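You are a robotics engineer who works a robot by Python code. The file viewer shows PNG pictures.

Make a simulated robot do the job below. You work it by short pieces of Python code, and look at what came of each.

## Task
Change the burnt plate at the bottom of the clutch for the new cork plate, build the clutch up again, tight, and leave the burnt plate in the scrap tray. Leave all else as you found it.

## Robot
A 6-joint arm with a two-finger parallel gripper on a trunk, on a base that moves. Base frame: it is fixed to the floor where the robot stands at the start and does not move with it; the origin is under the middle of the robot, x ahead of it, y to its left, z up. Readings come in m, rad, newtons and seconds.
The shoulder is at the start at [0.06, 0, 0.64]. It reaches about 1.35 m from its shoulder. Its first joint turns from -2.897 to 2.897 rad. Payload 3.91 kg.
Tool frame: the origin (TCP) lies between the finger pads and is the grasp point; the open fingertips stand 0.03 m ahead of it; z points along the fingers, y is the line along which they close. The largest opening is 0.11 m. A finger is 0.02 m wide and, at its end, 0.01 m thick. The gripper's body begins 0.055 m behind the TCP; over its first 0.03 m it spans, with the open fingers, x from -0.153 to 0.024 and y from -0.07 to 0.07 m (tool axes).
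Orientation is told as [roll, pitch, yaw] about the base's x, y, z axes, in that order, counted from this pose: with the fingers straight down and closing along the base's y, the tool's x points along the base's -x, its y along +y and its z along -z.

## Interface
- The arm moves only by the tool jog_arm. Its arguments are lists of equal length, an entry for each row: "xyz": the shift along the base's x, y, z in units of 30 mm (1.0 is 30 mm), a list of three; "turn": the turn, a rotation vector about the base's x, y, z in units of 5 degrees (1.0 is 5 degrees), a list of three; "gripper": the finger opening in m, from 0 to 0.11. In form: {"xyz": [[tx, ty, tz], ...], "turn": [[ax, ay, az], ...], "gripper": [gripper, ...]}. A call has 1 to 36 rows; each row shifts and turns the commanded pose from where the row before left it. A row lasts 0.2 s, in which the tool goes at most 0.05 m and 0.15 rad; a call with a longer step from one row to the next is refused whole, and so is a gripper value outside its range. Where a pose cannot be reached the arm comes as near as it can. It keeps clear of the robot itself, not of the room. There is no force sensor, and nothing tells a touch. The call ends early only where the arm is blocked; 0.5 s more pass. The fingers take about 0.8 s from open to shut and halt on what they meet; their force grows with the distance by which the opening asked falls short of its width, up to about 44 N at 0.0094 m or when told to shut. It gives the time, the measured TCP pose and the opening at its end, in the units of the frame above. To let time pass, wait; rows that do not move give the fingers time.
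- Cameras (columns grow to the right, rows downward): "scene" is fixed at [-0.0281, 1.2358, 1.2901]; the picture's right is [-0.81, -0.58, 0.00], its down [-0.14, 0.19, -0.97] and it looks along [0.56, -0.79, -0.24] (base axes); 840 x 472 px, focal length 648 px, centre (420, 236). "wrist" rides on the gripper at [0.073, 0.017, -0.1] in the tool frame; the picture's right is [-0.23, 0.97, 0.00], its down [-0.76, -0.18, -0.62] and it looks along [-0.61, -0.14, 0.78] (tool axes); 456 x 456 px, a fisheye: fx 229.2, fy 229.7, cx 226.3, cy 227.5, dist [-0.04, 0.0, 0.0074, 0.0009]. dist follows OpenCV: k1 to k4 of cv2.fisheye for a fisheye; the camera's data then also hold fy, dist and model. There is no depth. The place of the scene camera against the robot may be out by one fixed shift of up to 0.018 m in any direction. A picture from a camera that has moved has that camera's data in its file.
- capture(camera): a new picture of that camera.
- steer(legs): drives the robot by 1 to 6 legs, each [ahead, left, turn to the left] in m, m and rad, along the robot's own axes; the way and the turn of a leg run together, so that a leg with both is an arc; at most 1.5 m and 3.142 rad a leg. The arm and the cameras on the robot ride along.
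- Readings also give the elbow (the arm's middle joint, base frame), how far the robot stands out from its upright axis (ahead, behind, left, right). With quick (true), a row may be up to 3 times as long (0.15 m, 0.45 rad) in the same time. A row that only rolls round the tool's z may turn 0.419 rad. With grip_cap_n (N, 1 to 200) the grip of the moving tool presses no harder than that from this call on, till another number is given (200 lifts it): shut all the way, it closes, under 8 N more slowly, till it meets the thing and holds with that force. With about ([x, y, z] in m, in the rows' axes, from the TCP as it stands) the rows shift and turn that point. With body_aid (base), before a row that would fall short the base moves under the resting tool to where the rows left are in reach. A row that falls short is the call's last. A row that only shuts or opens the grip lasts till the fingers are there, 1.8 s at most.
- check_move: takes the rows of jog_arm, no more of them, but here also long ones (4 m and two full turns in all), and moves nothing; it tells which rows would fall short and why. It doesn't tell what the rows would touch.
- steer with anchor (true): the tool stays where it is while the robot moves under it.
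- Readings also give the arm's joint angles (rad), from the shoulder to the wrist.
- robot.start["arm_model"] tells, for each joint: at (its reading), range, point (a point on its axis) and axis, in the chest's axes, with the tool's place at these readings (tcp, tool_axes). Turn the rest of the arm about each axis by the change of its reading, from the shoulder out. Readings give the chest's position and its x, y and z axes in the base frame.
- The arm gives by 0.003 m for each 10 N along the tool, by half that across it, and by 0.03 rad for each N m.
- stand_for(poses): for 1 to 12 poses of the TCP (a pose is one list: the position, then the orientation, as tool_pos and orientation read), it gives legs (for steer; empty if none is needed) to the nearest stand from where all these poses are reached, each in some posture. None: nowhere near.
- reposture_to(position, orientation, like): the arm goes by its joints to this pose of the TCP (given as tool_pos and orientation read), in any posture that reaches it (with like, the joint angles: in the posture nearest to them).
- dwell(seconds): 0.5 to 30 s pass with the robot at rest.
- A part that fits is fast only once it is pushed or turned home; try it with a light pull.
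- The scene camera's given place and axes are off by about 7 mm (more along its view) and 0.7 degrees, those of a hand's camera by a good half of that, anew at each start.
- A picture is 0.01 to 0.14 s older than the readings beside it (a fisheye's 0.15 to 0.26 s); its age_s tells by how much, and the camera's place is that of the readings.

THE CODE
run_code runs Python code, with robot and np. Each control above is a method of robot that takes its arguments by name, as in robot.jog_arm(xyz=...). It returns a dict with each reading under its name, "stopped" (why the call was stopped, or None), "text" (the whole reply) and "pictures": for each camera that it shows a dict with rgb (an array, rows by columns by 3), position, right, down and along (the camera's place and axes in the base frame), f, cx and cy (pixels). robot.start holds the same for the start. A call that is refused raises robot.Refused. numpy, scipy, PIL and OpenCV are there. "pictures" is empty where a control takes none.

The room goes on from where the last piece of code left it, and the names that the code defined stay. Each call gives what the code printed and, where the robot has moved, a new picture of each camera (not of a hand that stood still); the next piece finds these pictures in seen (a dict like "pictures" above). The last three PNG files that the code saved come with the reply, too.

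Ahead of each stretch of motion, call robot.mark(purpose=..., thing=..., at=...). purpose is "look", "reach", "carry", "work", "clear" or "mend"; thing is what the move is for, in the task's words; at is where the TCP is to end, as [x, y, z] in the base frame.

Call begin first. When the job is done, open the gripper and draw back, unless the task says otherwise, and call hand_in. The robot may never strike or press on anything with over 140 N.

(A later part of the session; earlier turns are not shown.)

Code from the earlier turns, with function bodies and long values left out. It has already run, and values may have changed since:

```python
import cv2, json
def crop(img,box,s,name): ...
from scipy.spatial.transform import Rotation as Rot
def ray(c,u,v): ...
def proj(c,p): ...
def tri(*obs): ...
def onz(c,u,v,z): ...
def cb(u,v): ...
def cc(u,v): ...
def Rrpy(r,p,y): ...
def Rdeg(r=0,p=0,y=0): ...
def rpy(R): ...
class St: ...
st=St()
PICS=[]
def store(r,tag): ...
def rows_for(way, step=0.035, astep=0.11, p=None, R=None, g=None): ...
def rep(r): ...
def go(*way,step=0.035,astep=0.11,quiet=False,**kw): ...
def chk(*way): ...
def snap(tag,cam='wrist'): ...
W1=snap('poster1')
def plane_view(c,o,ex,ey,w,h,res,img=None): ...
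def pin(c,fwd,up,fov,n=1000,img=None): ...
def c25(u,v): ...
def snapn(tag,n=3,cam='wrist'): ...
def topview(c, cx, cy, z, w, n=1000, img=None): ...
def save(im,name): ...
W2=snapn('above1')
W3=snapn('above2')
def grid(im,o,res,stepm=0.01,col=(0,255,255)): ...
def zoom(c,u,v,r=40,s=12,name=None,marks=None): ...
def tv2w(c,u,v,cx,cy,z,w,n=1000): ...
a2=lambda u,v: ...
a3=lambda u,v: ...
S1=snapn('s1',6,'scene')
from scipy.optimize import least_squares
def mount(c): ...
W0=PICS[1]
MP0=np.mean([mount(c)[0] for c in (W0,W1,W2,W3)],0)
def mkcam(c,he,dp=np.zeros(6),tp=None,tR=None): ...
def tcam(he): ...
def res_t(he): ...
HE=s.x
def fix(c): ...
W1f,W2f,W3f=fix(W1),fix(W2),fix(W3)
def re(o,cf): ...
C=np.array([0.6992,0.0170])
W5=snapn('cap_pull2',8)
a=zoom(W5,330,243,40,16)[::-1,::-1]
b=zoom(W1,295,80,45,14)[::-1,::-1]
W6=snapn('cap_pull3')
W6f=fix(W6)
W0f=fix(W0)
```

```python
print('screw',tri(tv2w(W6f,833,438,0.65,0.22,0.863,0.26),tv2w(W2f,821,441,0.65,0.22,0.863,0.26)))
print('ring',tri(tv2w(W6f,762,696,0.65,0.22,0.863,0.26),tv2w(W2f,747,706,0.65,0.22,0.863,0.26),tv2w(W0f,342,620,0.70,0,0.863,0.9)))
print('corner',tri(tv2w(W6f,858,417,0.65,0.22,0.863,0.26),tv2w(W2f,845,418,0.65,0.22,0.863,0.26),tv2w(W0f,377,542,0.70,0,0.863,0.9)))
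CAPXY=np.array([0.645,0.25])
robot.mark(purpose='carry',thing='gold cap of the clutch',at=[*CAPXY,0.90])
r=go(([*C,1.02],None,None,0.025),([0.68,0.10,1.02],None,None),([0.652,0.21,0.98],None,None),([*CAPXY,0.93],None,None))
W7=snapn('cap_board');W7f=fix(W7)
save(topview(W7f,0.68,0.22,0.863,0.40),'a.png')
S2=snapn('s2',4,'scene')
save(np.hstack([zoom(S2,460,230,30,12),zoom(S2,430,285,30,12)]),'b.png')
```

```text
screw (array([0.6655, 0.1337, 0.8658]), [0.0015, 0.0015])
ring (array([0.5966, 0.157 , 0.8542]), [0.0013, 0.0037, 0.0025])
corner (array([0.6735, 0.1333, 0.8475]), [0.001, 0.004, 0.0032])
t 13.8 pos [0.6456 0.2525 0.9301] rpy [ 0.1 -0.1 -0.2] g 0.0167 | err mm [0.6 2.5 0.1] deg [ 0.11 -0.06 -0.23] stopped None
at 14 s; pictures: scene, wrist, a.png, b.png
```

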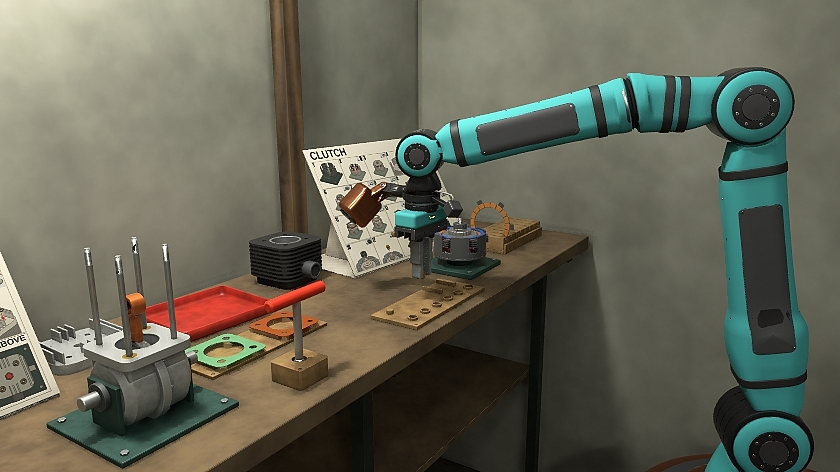

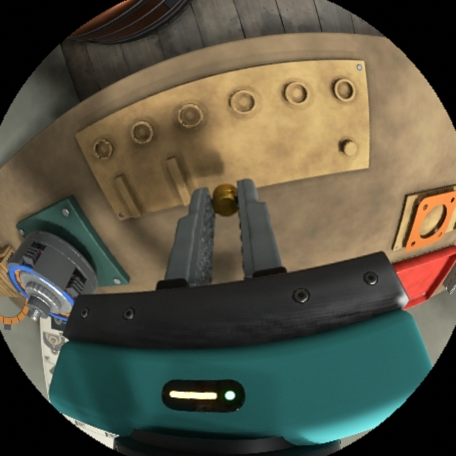

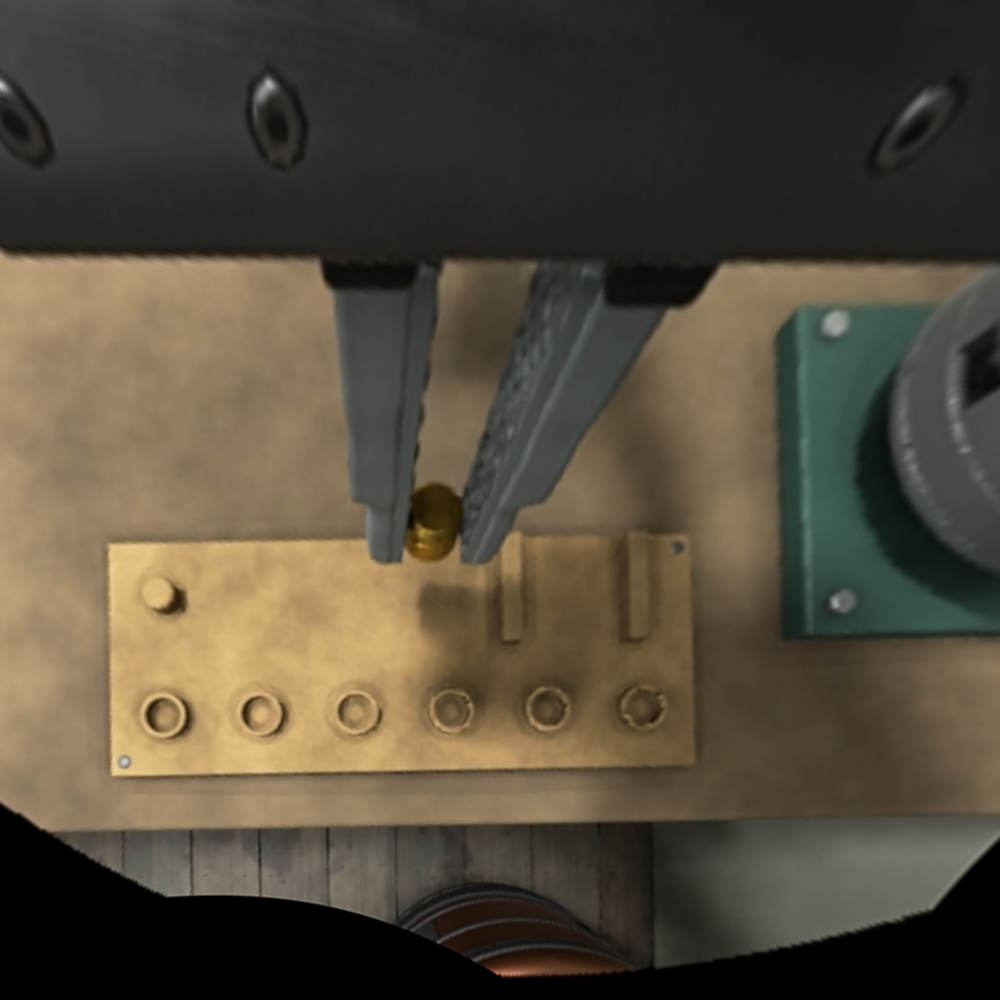

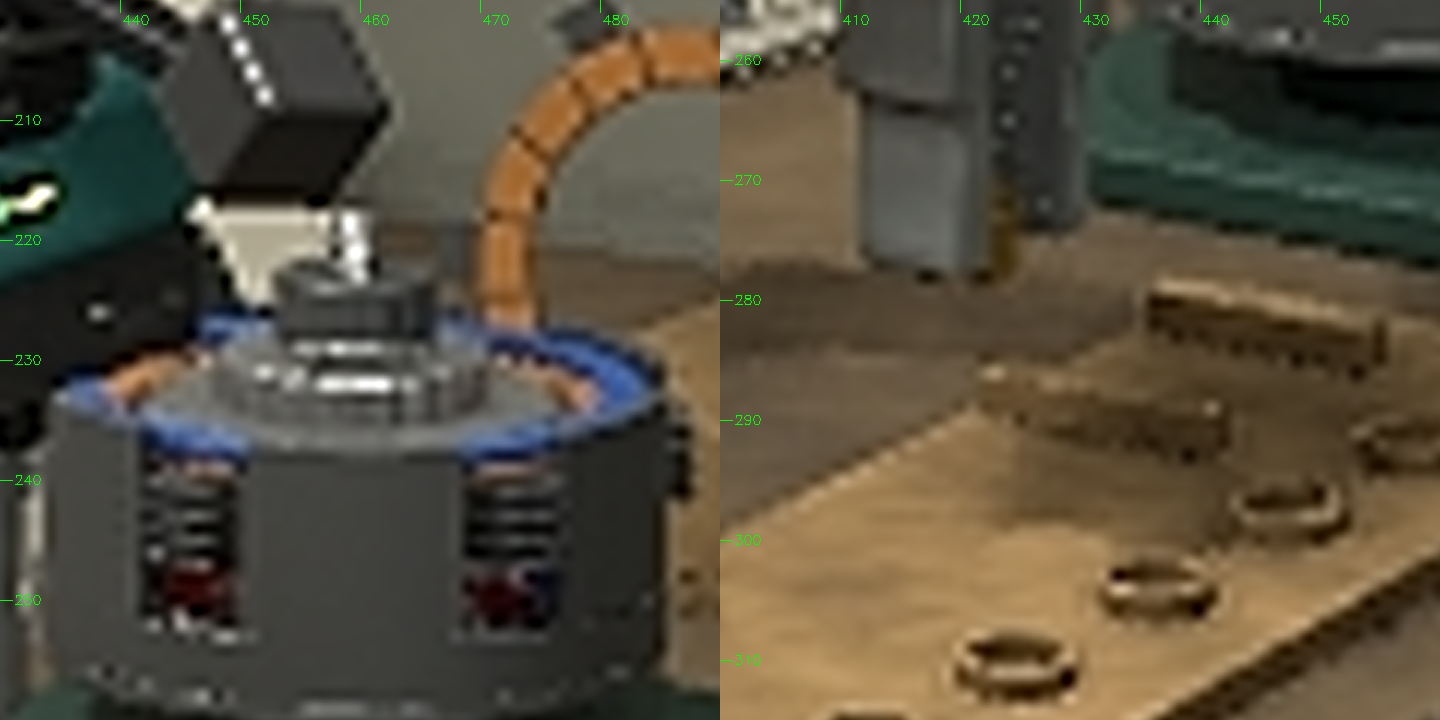

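```python
OBS={}
def add(name,c,uv): OBS.setdefault(name,[]).append((c,np.array(uv,float)))
def addo(name,c,o): add(name,c,o[1:])
b6=lambda u,v: tv2w(W6f,u,v,0.65,0.22,0.863,0.26)
b2=lambda u,v: tv2w(W2f,u,v,0.65,0.22,0.863,0.26)
b7=lambda u,v: tv2w(W7f,u,v,0.68,0.22,0.863,0.40)
b0=lambda u,v: tv2w(W0f,u,v,0.70,0,0.863,0.9)
addo('screw',W6,b6(833,438));addo('screw',W2,b2(821,441));addo('screw',W7,b7(678,547))
addo('ring1',W6,b6(762,696));addo('ring1',W2,b2(746,706));addo('ring1',W7,b7(642,707));addo('ring1',W0,b0(342,620))
addo('ring2',W6,b6(610,699));addo('ring2',W7,b7(547,708));addo('ring2',W0,b0(298,621))
addo('bcorn',W6,b6(862,785));addo('bcorn',W7,b7(696,765))
addo('bar2',W6,b6(540,594));addo('bar2',W2,b2(524,603));addo('bar2',W7,b7(513,639))
addo('boltNL',W2,a2(244,790));addo('boltNL',W3,a3(213,901));addo('boltNL',W7,b7(843,601));add('boltNL',W0,cc(951,279))
addo('boltNR',W2,a2(749,783));addo('boltNR',W3,a3(729,894));add('boltNR',W0,cc(809,306))
addo('boltFL',W2,a2(236,283));addo('boltFL',W7,b7(835,323));add('boltFL',W1,c25(650,68))
addo('gcNL',W2,a2(199,838));addo('gcNL',W3,a3(167,952));addo('gcNL',W7,b7(803,638))
addo('gcNR',W2,a2(797,828));addo('gcNR',W3,a3(778,943))
addo('corkfar',W2,a2(494,262));addo('corkfar',W3,a3(494,247))
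addo('corknear',W2,a2(500,760));addo('corknear',W3,a3(499,790))
addo('tabnl',W2,a2(358,838));addo('tabnl',W3,a3(349,876))
addo('tabnr',W2,a2(648,836));addo('tabnr',W3,a3(655,873))
addo('cap',W2,a2(496,484));addo('cap',W3,a3(532,363));add('cap',W1,c25(518,36));add('cap',W0,cc(957,490))
# automatic matches on the poster and in the clutch
def autom(name,ref,p,views,ex=(0,-1,0),ey=(-1,0,0),w=0.03,res=0.0004,srch=0.006,thr=0.8):
    ex=np.array(ex,float);ey=np.array(ey,float);p=np.array(p,float)
    rf=cur(ref)
    T=plane_view(rf,p-ex*w/2-ey*w/2,ex,ey,w+1e-9,w+1e-9,res).astype(np.float32)
    out=[(ref,proj(rf,p)[0])]
    for v in views:
        vf=cur(v);W=w+2*srch
        I=plane_view(vf,p-ex*W/2-ey*W/2,ex,ey,W+1e-9,W+1e-9,res).astype(np.float32)
        m=cv2.matchTemplate(I,T,cv2.TM_CCOEFF_NORMED);j,i=np.unravel_index(m.argmax(),m.shape)
        if m[j,i]<thr or i in(0,m.shape[1]-1) or j in (0,m.shape[0]-1): continue
        di=0.5*(m[j,i-1]-m[j,i+1])/(m[j,i-1]-2*m[j,i]+m[j,i+1]);dj=0.5*(m[j-1,i]-m[j+1,i])/(m[j-1,i]-2*m[j,i]+m[j+1,i])
        q=p+ex*((i+di)*res-srch)+ey*((j+dj)*res-srch)
        out.append((v,proj(vf,q)[0]))
    return out
DP={}
def cur(c): return mkcam(c,HE,DP.get(c['tag'],np.zeros(6)))
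def avgpos(c):  # camera place and tool place carry their own noise: use their mean
    if 'tp0' not in c:
        c['tp0']=c['tp'].copy(); c['tp']=0.5*(c['tp']+c['position']-c['tR']@MP0)
PT={}
def BA(verbose=True,sp=0.0008,sr=0.002):
    global HE
    names=[n for n in OBS if len(OBS[n])>1]
    tags=[];V={}
    for n in names:
        for c,uv in OBS[n]:
            if c['tag'] not in V: V[c['tag']]=c;tags.append(c['tag']);avgpos(c)
    x0=np.concatenate([HE]+[DP.get(t,np.zeros(6)) for t in tags]+[tri(*[(cur(c),*uv) for c,uv in OBS[n]])[0] for n in names])
    byv={t:([],[]) for t in tags}
    for k,n in enumerate(names):
        for c,uv in OBS[n]: byv[c['tag']][0].append(k);byv[c['tag']][1].append(uv)
    def f(x):
        he=x[:6];dp=x[6:6+6*len(tags)].reshape(-1,6);pts=x[6+6*len(tags):].reshape(-1,3)
        R=[res_t(he),(dp[:,:3]/sp).ravel(),(dp[:,3:]/sr).ravel()]
        for i,t in enumerate(tags):
            R.append(((proj(mkcam(V[t],he,dp[i]),pts[byv[t][0]])-np.array(byv[t][1]))/0.4).ravel())
        return np.concatenate(R)
    s=least_squares(f,x0,loss='soft_l1',f_scale=2.0,x_scale=0.001,max_nfev=40)
    x=s.x;HE=x[:6].copy()
    for i,t in enumerate(tags): DP[t]=x[6+6*i:12+6*i].copy()
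    for k,n in enumerate(names): PT[n]=x[6+6*len(tags):].reshape(-1,3)[k].copy()
    sd=np.sqrt(np.diag(np.linalg.pinv(s.jac.T@s.jac)))
    print('HE',(HE*1000).round(1),'sd',(sd[:6]*1000).round(1),'rms',np.sqrt(np.mean(s.fun**2)).round(2))
    if verbose:
        for t in tags: print(t,(DP[t]*1000).round(1))
        for n in names: print(n,PT[n].round(4),[round(float(np.linalg.norm(proj(cur(c),PT[n])[0]-uv)),1) for c,uv in OBS[n]])
BA()
```

```text
HE [  0.1  -0.2   7.6   2.8 -12.3  -5. ] sd [0.7 0.5 0.7 3.  4.5 2.1] rms 0.82
cap_pull3 [-0.1  0.3 -0.   0.3  0.1 -0.4]
above1 [ 1.2 -0.6 -0.5 -0.4 -2.3 -0.5]
cap_board [ 0.1  0.   1.1 -1.1 -0.4  1.4]
start [-0.  -0.1  0.4  1.2 -0.  -0.3]
above2 [-0.8  0.6 -0.2  0.8 -0.3  0.1]
poster1 [-0.3 -0.3 -0.6 -2.3  1.4 -0.1]
screw [0.6686 0.1381 0.8522] [0.2, 0.3, 0.1]
ring1 [0.5988 0.1557 0.8548] [0.2, 0.5, 0.1, 0.3]
ring2 [0.5982 0.196  0.8548] [0.2, 0.1, 0.2]
bcorn [0.5745 0.1299 0.8511] [0.1, 0.1]
bar2 [0.6261 0.2119 0.8591] [0.0, 0.1, 0.0]
boltNL [0.6424 0.0742 0.859 ] [0.1, 0.5, 0.5, 0.6]
boltNR [ 0.6444 -0.0422  0.8608] [0.3, 0.3, 0.2]
boltFL [0.7601 0.0776 0.8594] [0.5, 0.5, 2.2]
gcNL [0.6299 0.0856 0.8532] [0.2, 0.5, 0.7]
gcNR [ 0.6334 -0.0549  0.8556] [0.2, 0.2]
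corkfar [0.7466 0.0175 0.9224] [0.0, 0.0]
corknear [0.6566 0.0159 0.9195] [0.1, 0.1]
tabnl [0.6422 0.0413 0.9188] [0.3, 0.3]
tabnr [ 0.6429 -0.0109  0.9179] [0.5, 0.4]
cap [0.7017 0.017  0.9648] [0.3, 0.3, 0.5, 0.8]
at 14 s; pictures: none, as the robot has not moved
```

```python
def addview(c,names,ref=None,**kw):
    n_=0
    for n in names:
        rf=ref if ref is not None else OBS[n][-1][0]
        o=autom(n,rf,PT[n],[c],**kw)
        if len(o)>1: add(n,c,o[1][1]); n_+=1
    return n_
def locate(c,names,ref=None,use_he=True,**kw):
    # position of the tool from landmarks only (orientation free a little)
    avgpos(c); ob=[]
    for n in names:
        rf=ref if ref is not None else OBS[n][-1][0]
        o=autom(n,rf,PT[n],[c],**kw)
        if len(o)>1: ob.append((PT[n],o[1][1]))
    if not ob: print('none');return None
    Pp=np.array([o[0] for o in ob]);U=np.array([o[1] for o in ob])
    s=least_squares(lambda d: np.concatenate([((proj(mkcam(c,HE,d),Pp)-U)/0.3).ravel(),d[:3]/0.003,d[3:]/0.002]),np.zeros(6),x_scale=0.001)
    print('located',len(ob),(c['tp']+s.x[:3]).round(4),(s.x[3:]*1000).round(1),'rms',np.sqrt(np.mean(s.fun**2)).round(2))
    return s.x
W7f=cur(W7)
for k,(u,v) in enumerate([(451,710),(357,712),(261,714),(164,715)]):
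    n='ring%d'%(k+3);o=b7(u,v);PT[n]=onz(W7f,o[1],o[2],0.8548);add(n,W7,o[1:])
for n,(u,v),z in [('screw2',(124,761),0.852),('peg',(160,594),0.86)]:
    o=b7(u,v);PT[n]=onz(W7f,o[1],o[2],z);add(n,W7,o[1:])
BOARD=['ring%d'%k for k in range(1,7)]+['screw2','peg','screw']
r=go(([*CAPXY,0.898],None,None,0.016),([*CAPXY,0.889],None,None,0.005),grip_cap_n=15)
W8=snapn('cap_down')
locate(W8,BOARD,W7)
S3=snapn('s3',4,'scene')
save(np.hstack([zoom(W8,228,190,45,8),zoom(S3,422,290,20,18)]),'a.png')
```

```text
t 14.8 pos [0.6449 0.2528 0.8916] rpy [-0.1 -0.2  0.2] g 0.0173 | err mm [-0.1  2.8  2.6] deg [-0.06 -0.17  0.23] stopped None
located 8 [0.6443 0.2544 0.8927] [ 2.8 -0.9  0.5] rms 0.68
at 15 s; pictures: scene, wrist, a.png
```

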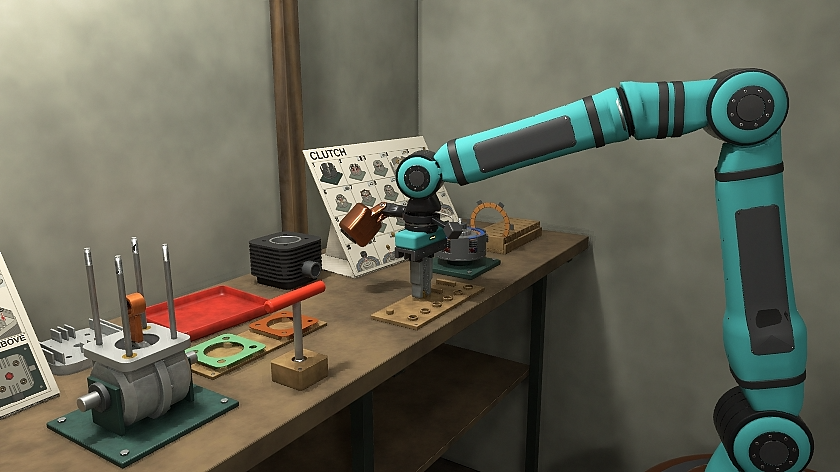

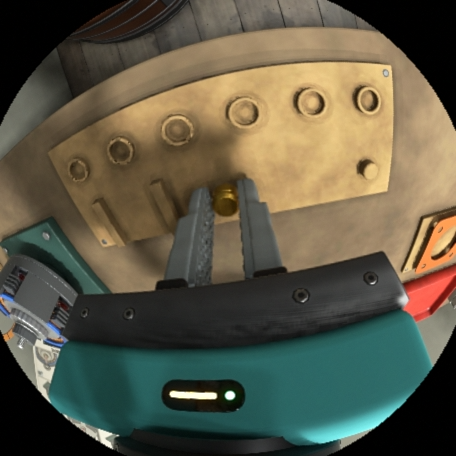

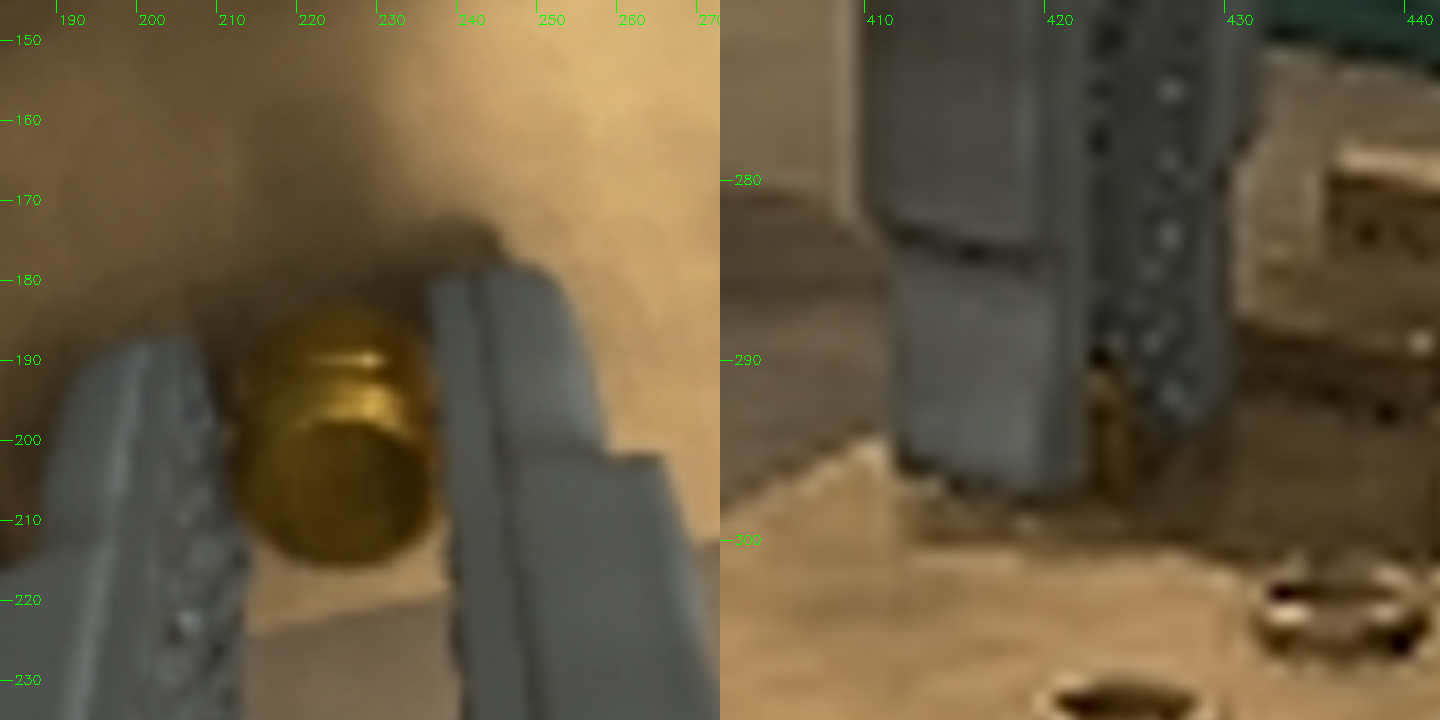

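```python
addview(W8,BOARD,W7)
CAP_REST=np.array([0.645,0.2525,0.892])
chk(([*CAPXY,0.93],None,None),([0.68,0.12,1.02],Rdeg(0,0,-80),None),([*C,1.01],Rdeg(0,0,-155),None))
robot.mark(purpose='clear',thing='gold cap of the clutch',at=[*CAPXY,0.93])
go(([*CAPXY,0.891],None,0.04),quiet=True)
robot.mark(purpose='reach',thing='clutch nut',at=[*C,0.974])
r=go(([*CAPXY,0.92],None,0.05),([0.655,0.21,0.98],Rdeg(0,0,-35),0.07),([0.685,0.09,1.025],Rdeg(0,0,-100),0.09),([*C,1.01],Rdeg(0,0,-155),0.09),astep=0.14)
print(r['joint angles'])
W9=snapn('nut_above');W9f=cur(W9)
save(topview(W9f,0.70,0.017,0.93,0.16),'a.png')
save(topview(W9f,0.68,0.05,0.857,0.7),'b.png')
```

```text
every row is in reach
t 22.0 pos [0.6986 0.0214 1.0105] rpy [-1.000e-01  2.000e-01 -1.549e+02] g 0.0903 | err mm [-0.6  4.4  0.5] deg [ 0.2  -0.16  0.07] stopped None
[-0.03, 0.066, 0.0, 1.606, 0.003, 1.463, 2.733]
at 22 s; pictures: scene, wrist, a.png, b.png
```

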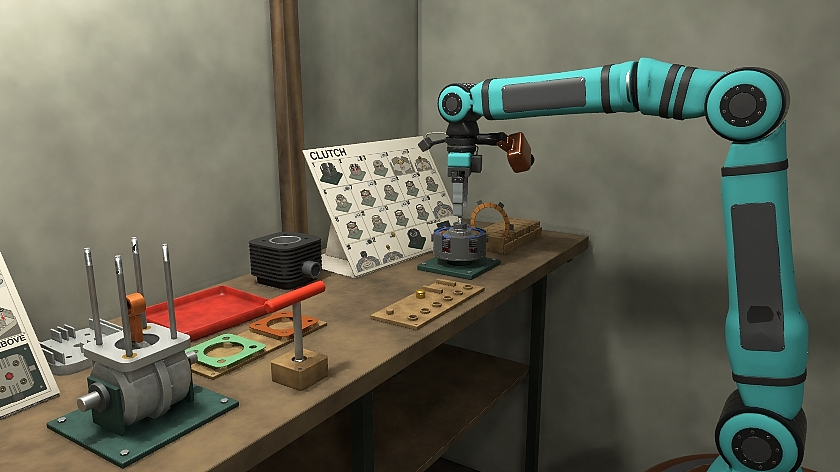

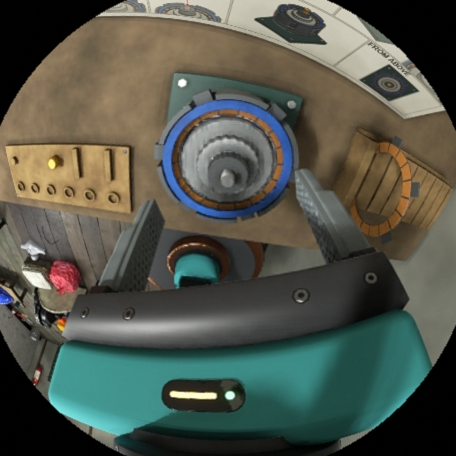

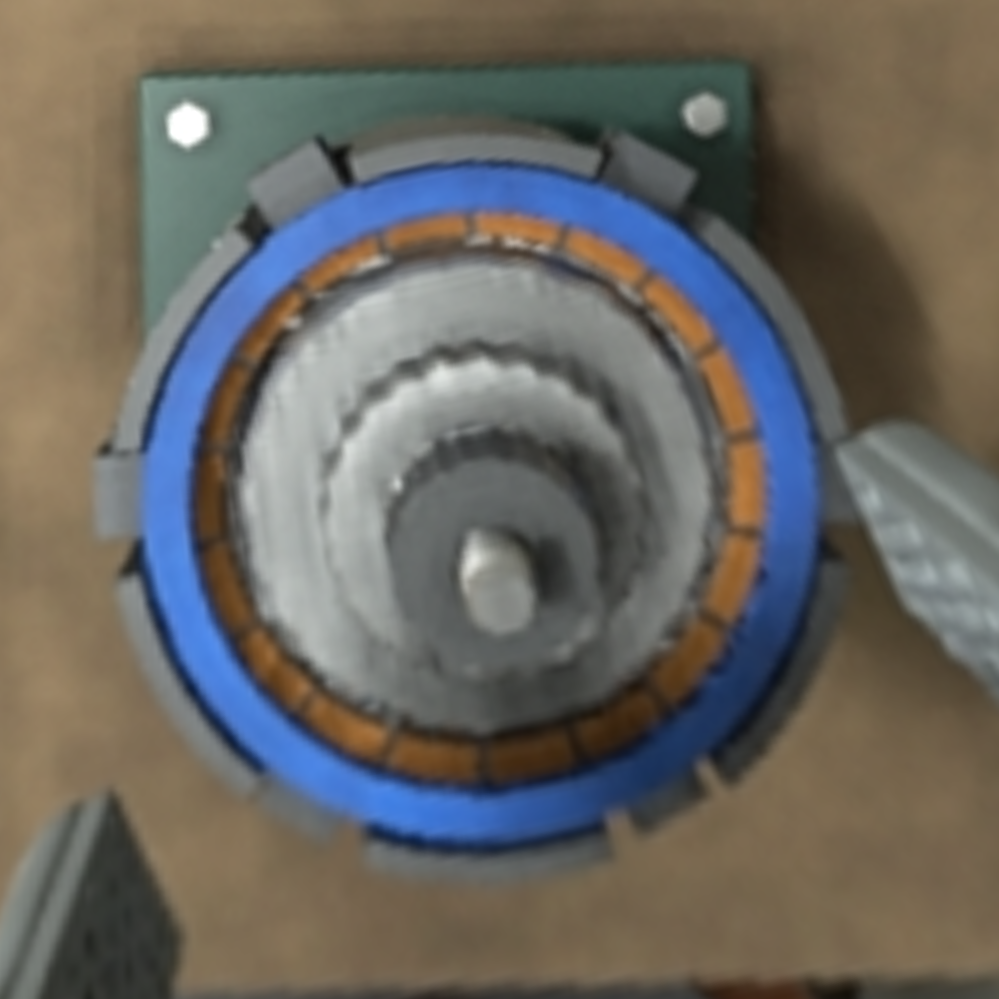

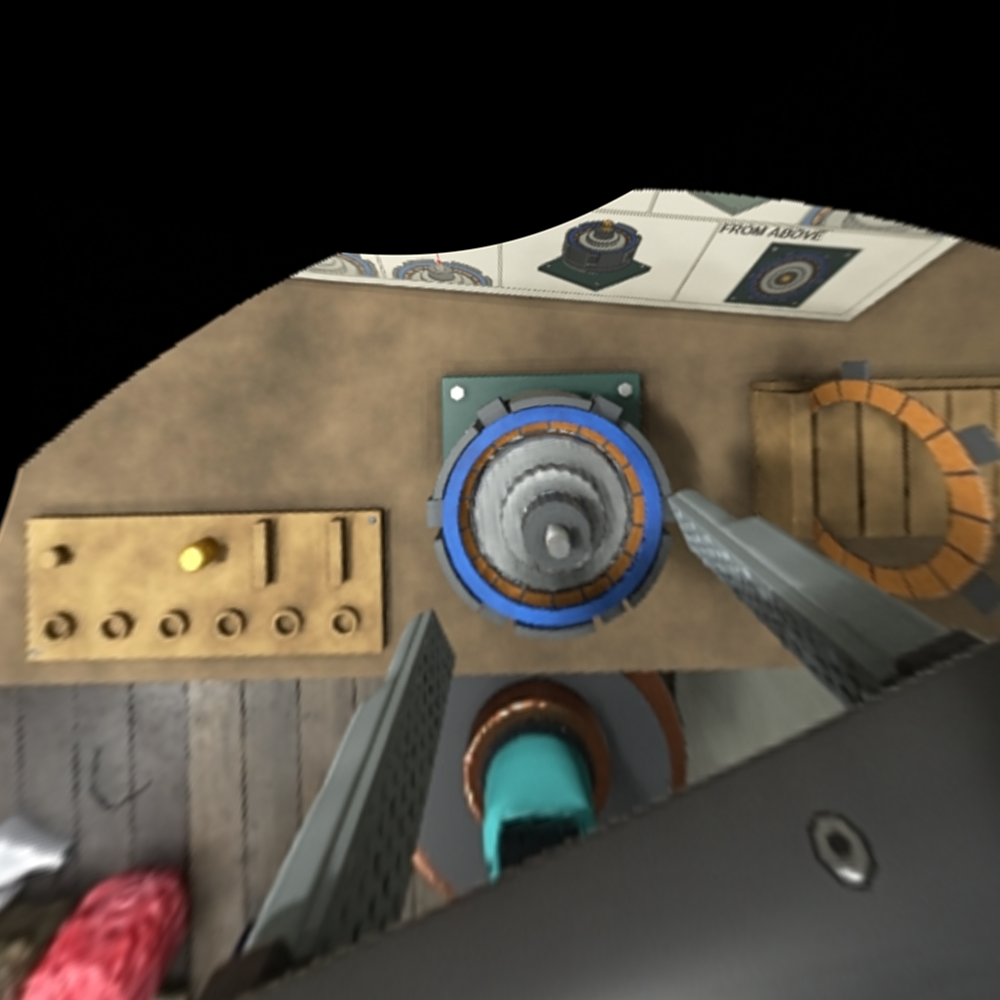

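```python
CMD={'start':(np.array(robot.start['tool_pos']),Rrpy(*robot.start['orientation'])),'poster1':([0.76,0,1.14],Rdeg(0,-30,0)),'above1':([0.755,0,1.045],Rdeg()),'above2':([0.70,0.016,1.0],Rdeg()),'cap_pull3':([*C,0.996],Rdeg()),'cap_board':([*CAPXY,0.93],Rdeg()),'cap_down':([*CAPXY,0.892],Rdeg()),'nut_above':([*C,1.01],Rdeg(0,0,-155))}
for c in PICS:
    if c['cam']=='wrist' and c['tag'] in CMD:
        c['rd_p']=c.get('tp0',c['tp']).copy();c['rd_R']=c['tR'].copy();c['tp0']=c['rd_p']
        c['tp']=np.array(CMD[c['tag']][0],float);c['tR']=CMD[c['tag']][1]
_store=store
def store(r,tag):
    _store(r,tag)
    c=PICS[-1]; c['rd_p']=c['tp'].copy();c['rd_R']=c['tR'].copy();c['tp0']=c['rd_p'];c['tp']=st.p.copy();c['tR']=st.R.copy()
n9=lambda u,v: tv2w(W9f,u,v,0.70,0.017,0.93,0.16)
m9=lambda u,v: tv2w(W9f,u,v,0.68,0.05,0.857,0.7)
addo('boltFL',W9,n9(187,125));addo('boltFR',W9,n9(704,115));addo('corkfar',W9,n9(473,225));addo('corknear',W9,n9(483,762))
addo('screw',W9,m9(371,520))
for k,(u,v) in enumerate([(344,621),(287,622),(230,623),(174,624),(117,625),(60,626)]): addo('ring%d'%(k+1),W9,m9(u,v))
addo('bcorn',W9,m9(383,650))
addo('boltFR',W2,a2(752,272))
OBS['boltFL']=[o for o in OBS['boltFL'] if o[0]['tag']!='poster1' and o[0]['tag']!='above1']
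OBS['boltFR']=[o for o in OBS['boltFR'] if o[0]['tag']!='above1']
# richer camera model: focal scale, and the look of the fingertips
EX=np.zeros(5)
_mk=mkcam
def mkcam(c,he,dp=np.zeros(6),tp=None,tR=None,ex=None):
    d=_mk(c,he,dp,tp,tR); ex=EX if ex is None else ex
    d['f']=229.2*(1+ex[0]);d['fy']=229.7*(1+ex[0]);d['dist']=np.array([-0.04+ex[1],0,0.0074,0.0009]);return d
TIPS=[([.01,-.0549,.03],(141.5,202.3)),([-.01,-.0549,.03],(152.3,224.5)),([.01,.0549,.03],(309.5,167.8)),([-.01,.0549,.03],(310,194)),([.01,-.00865,.03],(206.3,186.6)),([.01,.00865,.03],(236.7,180))]
def res_t(he,ex):
    c=mkcam(W3,he,tp=np.zeros(3),tR=np.eye(3),ex=ex)
    return np.concatenate([(proj(c,[p[0]+np.sign(p[0])*ex[2],p[1]+np.sign(p[1])*ex[3],p[2]+ex[4]])[0]-uv)/0.6 for p,uv in TIPS]+[he[:3]/0.003,he[3:]/0.006,ex/np.array([0.01,0.01,0.001,0.0015,0.002])])
def BA(verbose=True,sp=0.0007,sr=0.002):
    global HE,EX
    names=[n for n in OBS if len(OBS[n])>1]
    tags=[];V={}
    for n in names:
        for c,uv in OBS[n]:
            if c['tag'] not in V: V[c['tag']]=c;tags.append(c['tag'])
    x0=np.concatenate([HE,EX]+[DP.get(t,np.zeros(6)) for t in tags]+[tri(*[(cur(c),*uv) for c,uv in OBS[n]])[0] for n in names])
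    byv={t:([],[]) for t in tags}
    for k,n in enumerate(names):
        for c,uv in OBS[n]: byv[c['tag']][0].append(k);byv[c['tag']][1].append(uv)
    nt=len(tags)
    def f(x):
        he=x[:6];ex=x[6:11];dp=x[11:11+6*nt].reshape(-1,6);pts=x[11+6*nt:].reshape(-1,3)
        R=[res_t(he,ex),(dp[:,:3]/sp).ravel(),(dp[:,3:]/sr).ravel()]
        for i,t in enumerate(tags):
            R.append(((proj(mkcam(V[t],he,dp[i],ex=ex),pts[byv[t][0]])-np.array(byv[t][1]))/0.35).ravel())
        return np.concatenate(R)
    s=least_squares(f,x0,loss='soft_l1',f_scale=2.0,x_scale=0.001,max_nfev=40)
    x=s.x;HE=x[:6].copy();EX=x[6:11].copy()
    for i,t in enumerate(tags): DP[t]=x[11+6*i:17+6*i].copy()
    for k,n in enumerate(names): PT[n]=x[11+6*nt:].reshape(-1,3)[k].copy()
    sd=np.sqrt(np.diag(np.linalg.pinv(s.jac.T@s.jac)))
    print('HE',(HE*1000).round(1),'EX',(EX*1000).round(1),'sd',(sd[:11]*1000).round(1),'rms',np.sqrt(np.mean(s.fun**2)).round(2))
    if verbose:
        for t in tags: print(t,(DP[t]*1000).round(1),'read-cmd',((V[t]['rd_p']-V[t]['tp'])*1000).round(1))
        for n in names: print(n,PT[n].round(4),[round(float(np.linalg.norm(proj(cur(c),PT[n])[0]-uv)),1) for c,uv in OBS[n]])
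DP.clear();BA()
```

```text
HE [ 0.6 -0.1  4.5  1.1 -9.1 -2. ] EX [-1.1 -0.7 -0.2  1.  -1.1] sd [0.9 0.4 1.5 1.9 3.  1.9 4.7 2.9 0.2 0.3 1.4] rms 0.59
cap_pull3 [-0.2 -0.3 -0.6 -1.   0.1 -0.2] read-cmd [-0.8 -0.1 -0.3]
above1 [ 0.4  0.1  0.4  0.6 -0.4 -1.1] read-cmd [-0.8  2.4  2. ]
cap_board [ 0.9 -1.4  0.3 -1.4 -0.8 -1.8] read-cmd [0.6 2.5 0.1]
nut_above [ 0.   0.2 -0.1  0.3  0.3  1. ] read-cmd [-0.6  4.4  0.5]
start [ 0.1 -0.2  0.2  0.6 -0.2 -0.8] read-cmd [0. 0. 0.]
cap_down [-0.1  0.9 -0.1  0.   0.   3.8] read-cmd [-0.1  2.8 -0.4]
above2 [-1.7  0.2 -0.2  0.8  0.7  0.3] read-cmd [0.  0.4 0. ]
poster1 [ 0.1  0.2  0.   0.2 -0.1 -0.1] read-cmd [-0.6  1.5  0.1]
screw [0.6668 0.1366 0.8566] [0.4, 0.4, 0.2, 0.1]
ring1 [0.5975 0.1541 0.8595] [0.2, 0.3, 0.3, 0.2, 0.2, 0.3]
ring2 [0.5969 0.194  0.8598] [0.2, 0.3, 0.2, 0.2, 0.2]
bcorn [0.5736 0.1286 0.8557] [0.2, 0.1, 0.3]
bar2 [0.6246 0.2097 0.864 ] [0.1, 0.2, 0.0]
boltNL [0.6409 0.0729 0.863 ] [0.1, 0.3, 0.4, 0.7]
boltNR [ 0.6428 -0.043   0.8648] [0.1, 0.1, 0.1]
boltFL [0.757  0.075  0.8624] [0.2, 0.1]
gcNL [0.6285 0.0843 0.8573] [0.2, 0.7, 0.8]
gcNR [ 0.6319 -0.0551  0.8614] [0.2, 0.2]
corkfar [0.7446 0.0164 0.9266] [0.1, 0.2, 0.1]
corknear [0.655  0.0151 0.9252] [0.4, 0.3, 0.2]
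tabnl [0.6408 0.0402 0.9227] [0.3, 0.3]
tabnr [ 0.6415 -0.0117  0.9221] [0.4, 0.3]
cap [0.7002 0.0162 0.9684] [0.2, 0.3, 0.0, 0.7]
ring3 [0.5962 0.2351 0.8587] [0.1, 0.1, 0.2]
ring4 [0.5954 0.2742 0.8586] [0.0, 0.0, 0.0]
ring5 [0.5947 0.3143 0.8583] [0.1, 0.1, 0.0]
ring6 [0.5944 0.3548 0.8585] [0.1, 0.1, 0.2]
screw2 [0.5753 0.373  0.8562] [0.2, 0.1]
peg [0.6441 0.3552 0.8602] [0.1, 0.1]
at 22 s; pictures: none, as the robot has not moved
```

```python
C=np.array([0.6998,0.0160])
def circ(r,z,c=None,n=90,a0=0,a1=360):
    c=C if c is None else c; a=np.radians(np.linspace(a0,a1,n))
    return np.stack([c[0]+r*np.cos(a),c[1]+r*np.sin(a),np.full(n,z)],1)
def over(c,circles,u=None,v=None,r=80,s=8,name=None,ctr=None):
    cf=cur(c) if c['cam']=='wrist' else c
    if u is None: u,v=proj(cf,[*C,0.93] if ctr is None else ctr)[0]
    mk=np.vstack([proj(cf,k) for k in circles]) if len(circles) else None
    return zoom(c,u,v,r,s,name,mk)
CS=[circ(0.0155,0.953,n=30),circ(0.0155,0.941,n=30),circ(0.0055,0.967,n=12),circ(0.055,0.930),circ(0.048,0.930),circ(0.026,0.938,n=40),circ(0.040,0.926),circ(0.060,0.931)]
over(W9,CS,name='a.png');over(W3,CS,name='b.png');over(W2,CS,name='c.png')
```

```text
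at 22 s; pictures: a.png, b.png, c.png
```

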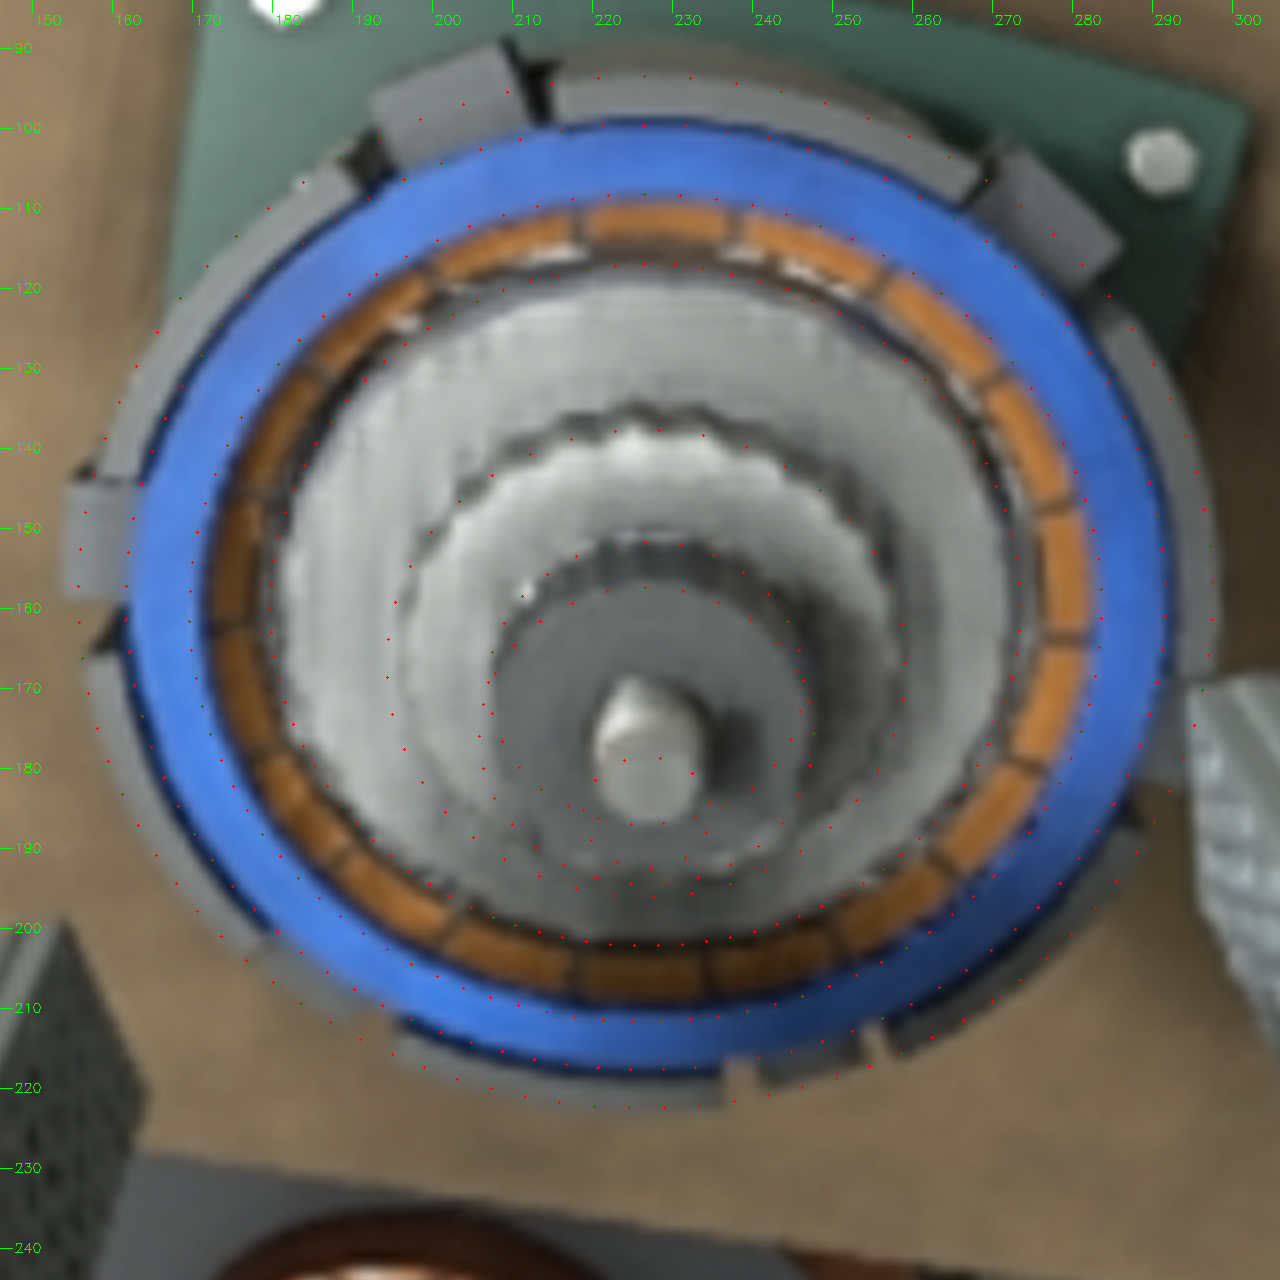

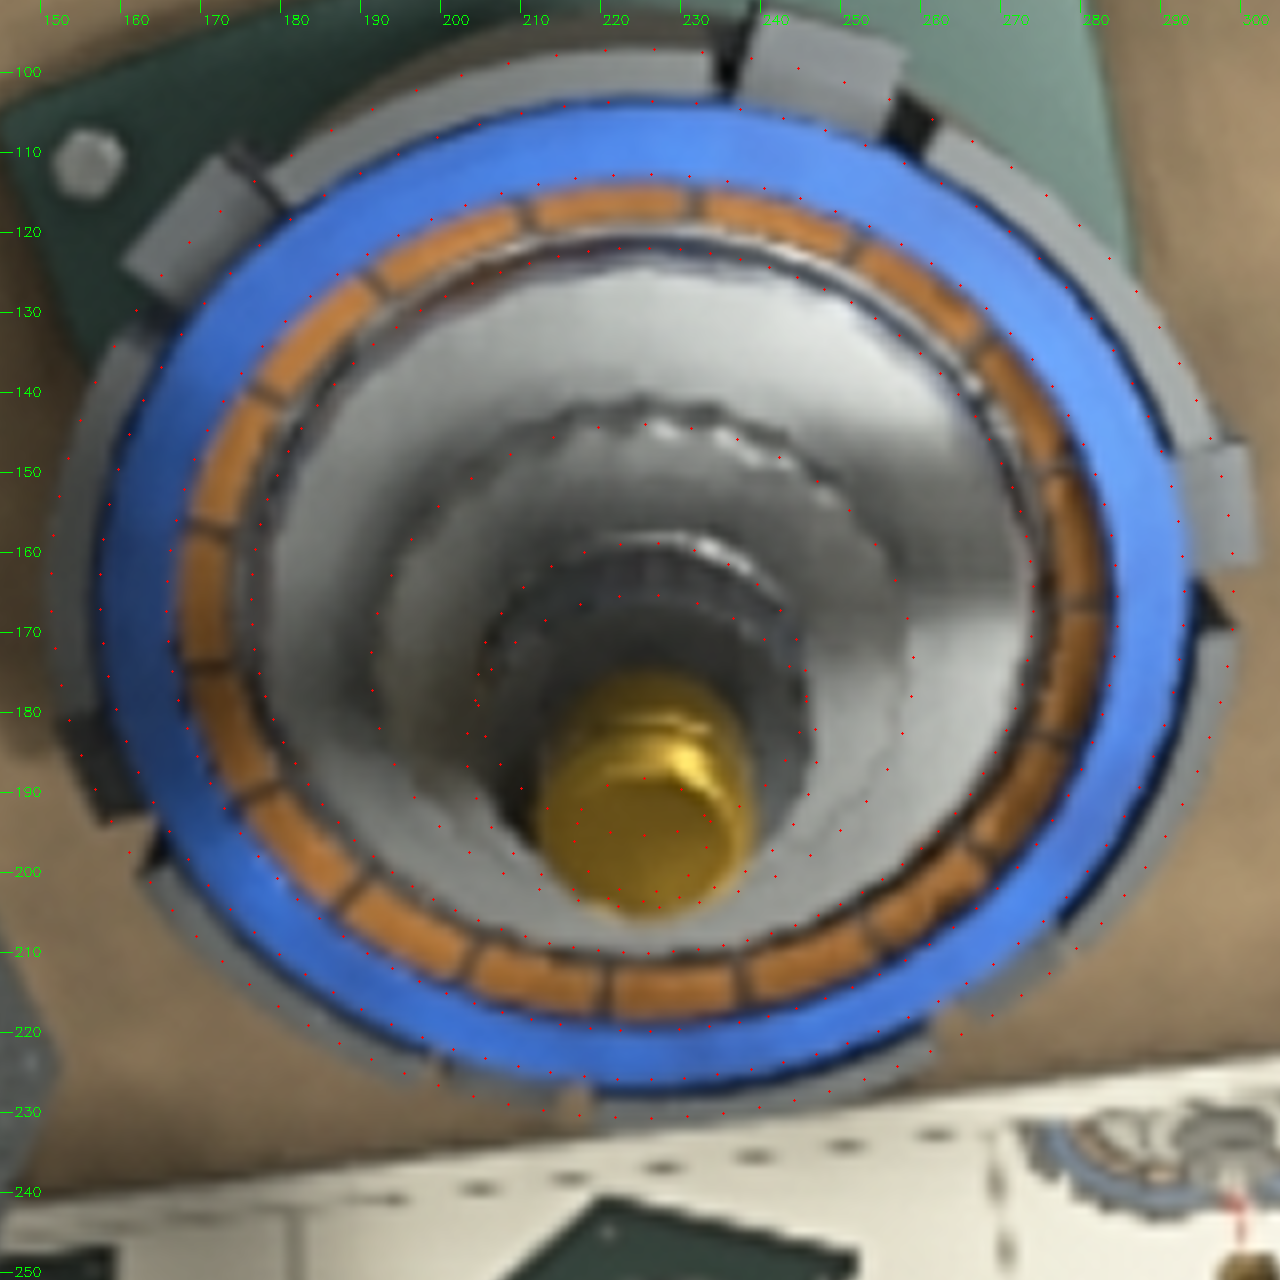

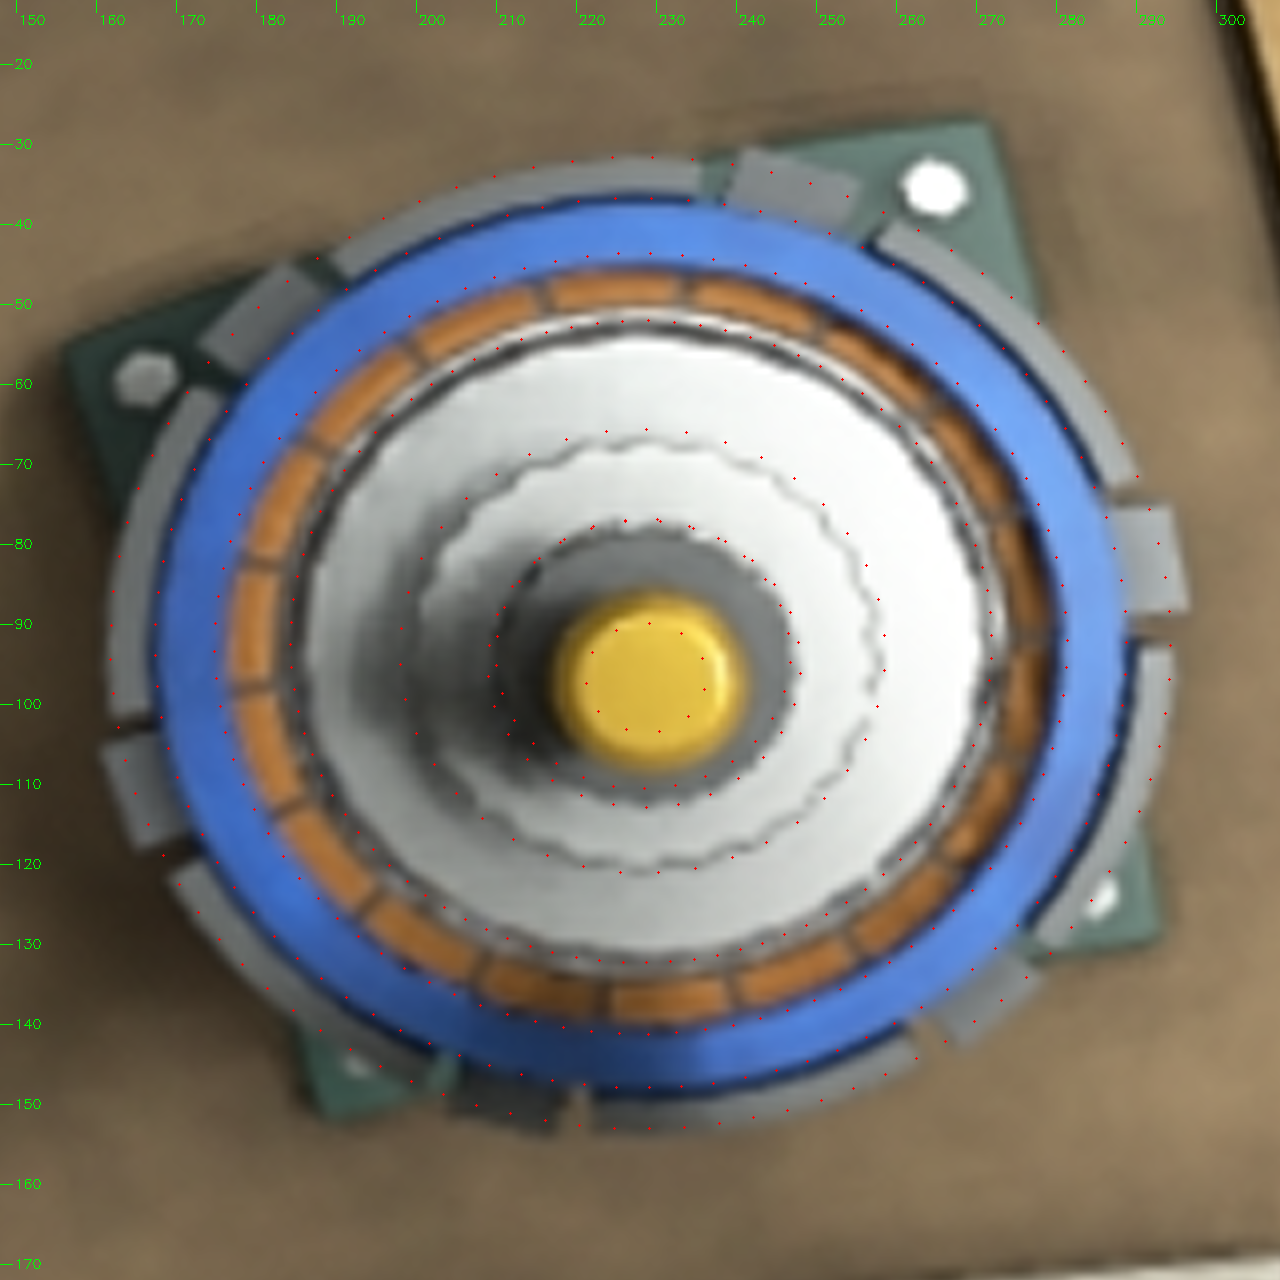

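```python
def yaw_to(y0,y1,per=18,dz=0.0,**kw):
    n=int(np.ceil(abs(y1-y0)/per)); X=[[0,0,dz/n/0.03]]*n; T=[[0,0,(y1-y0)/n/5]]*n
    for i in range(0,n,36):
        r=robot.jog_arm(xyz=X[i:i+36],turn=T[i:i+36],gripper=[st.g]*len(X[i:i+36]),**kw)
        if r['stopped']: break
    st.R=Rot.from_euler('z',y1-y0,degrees=True).as_matrix()@st.R; st.p=st.p+[0,0,dz]; st.last=r; rep(r)
    if r['stopped']: print(r['text'])
    return r
r=go(([*C,0.985],None,0.055,0.025),([*C,0.972],None,0.045,0.013))
r=go((None,None,0.0),grip_cap_n=200)
N0=snapn('nut0');SN0=snapn('sn0',4,'scene')
robot.mark(purpose='work',thing='clutch nut',at=[*C,0.973])
r=yaw_to(-155,0,per=8,dz=0.0008)
N1=snapn('nut1');SN1=snapn('sn1',4,'scene')
save(np.hstack([zoom(N0,228,180,60,6),zoom(N1,228,180,60,6)]),'a.png')
save(np.hstack([zoom(SN0,460,230,30,12),zoom(SN1,460,230,30,12)]),'b.png')
```

```text
t 23.1 pos [0.6991 0.0182 0.9739] rpy [ 1.000e-01  1.000e-01 -1.549e+02] g 0.0749 | err mm [-0.7  2.2  1.9] deg [-0.08 -0.1   0.13] stopped None
t 24.1 pos [0.7    0.0176 0.9729] rpy [ 1.00e-01 -1.00e-01 -1.55e+02] g 0.0268 | err mm [0.2 1.6 0.9] deg [-0.13  0.    0.01] stopped None
t 28.7 pos [0.7011 0.0171 0.9741] rpy [ 0.  -0.1 -0.3] g 0.0268 | err mm [1.3 1.1 1.3] deg [-0.   -0.06 -0.34] stopped None
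at 29 s; pictures: scene, wrist, a.png, b.png
```

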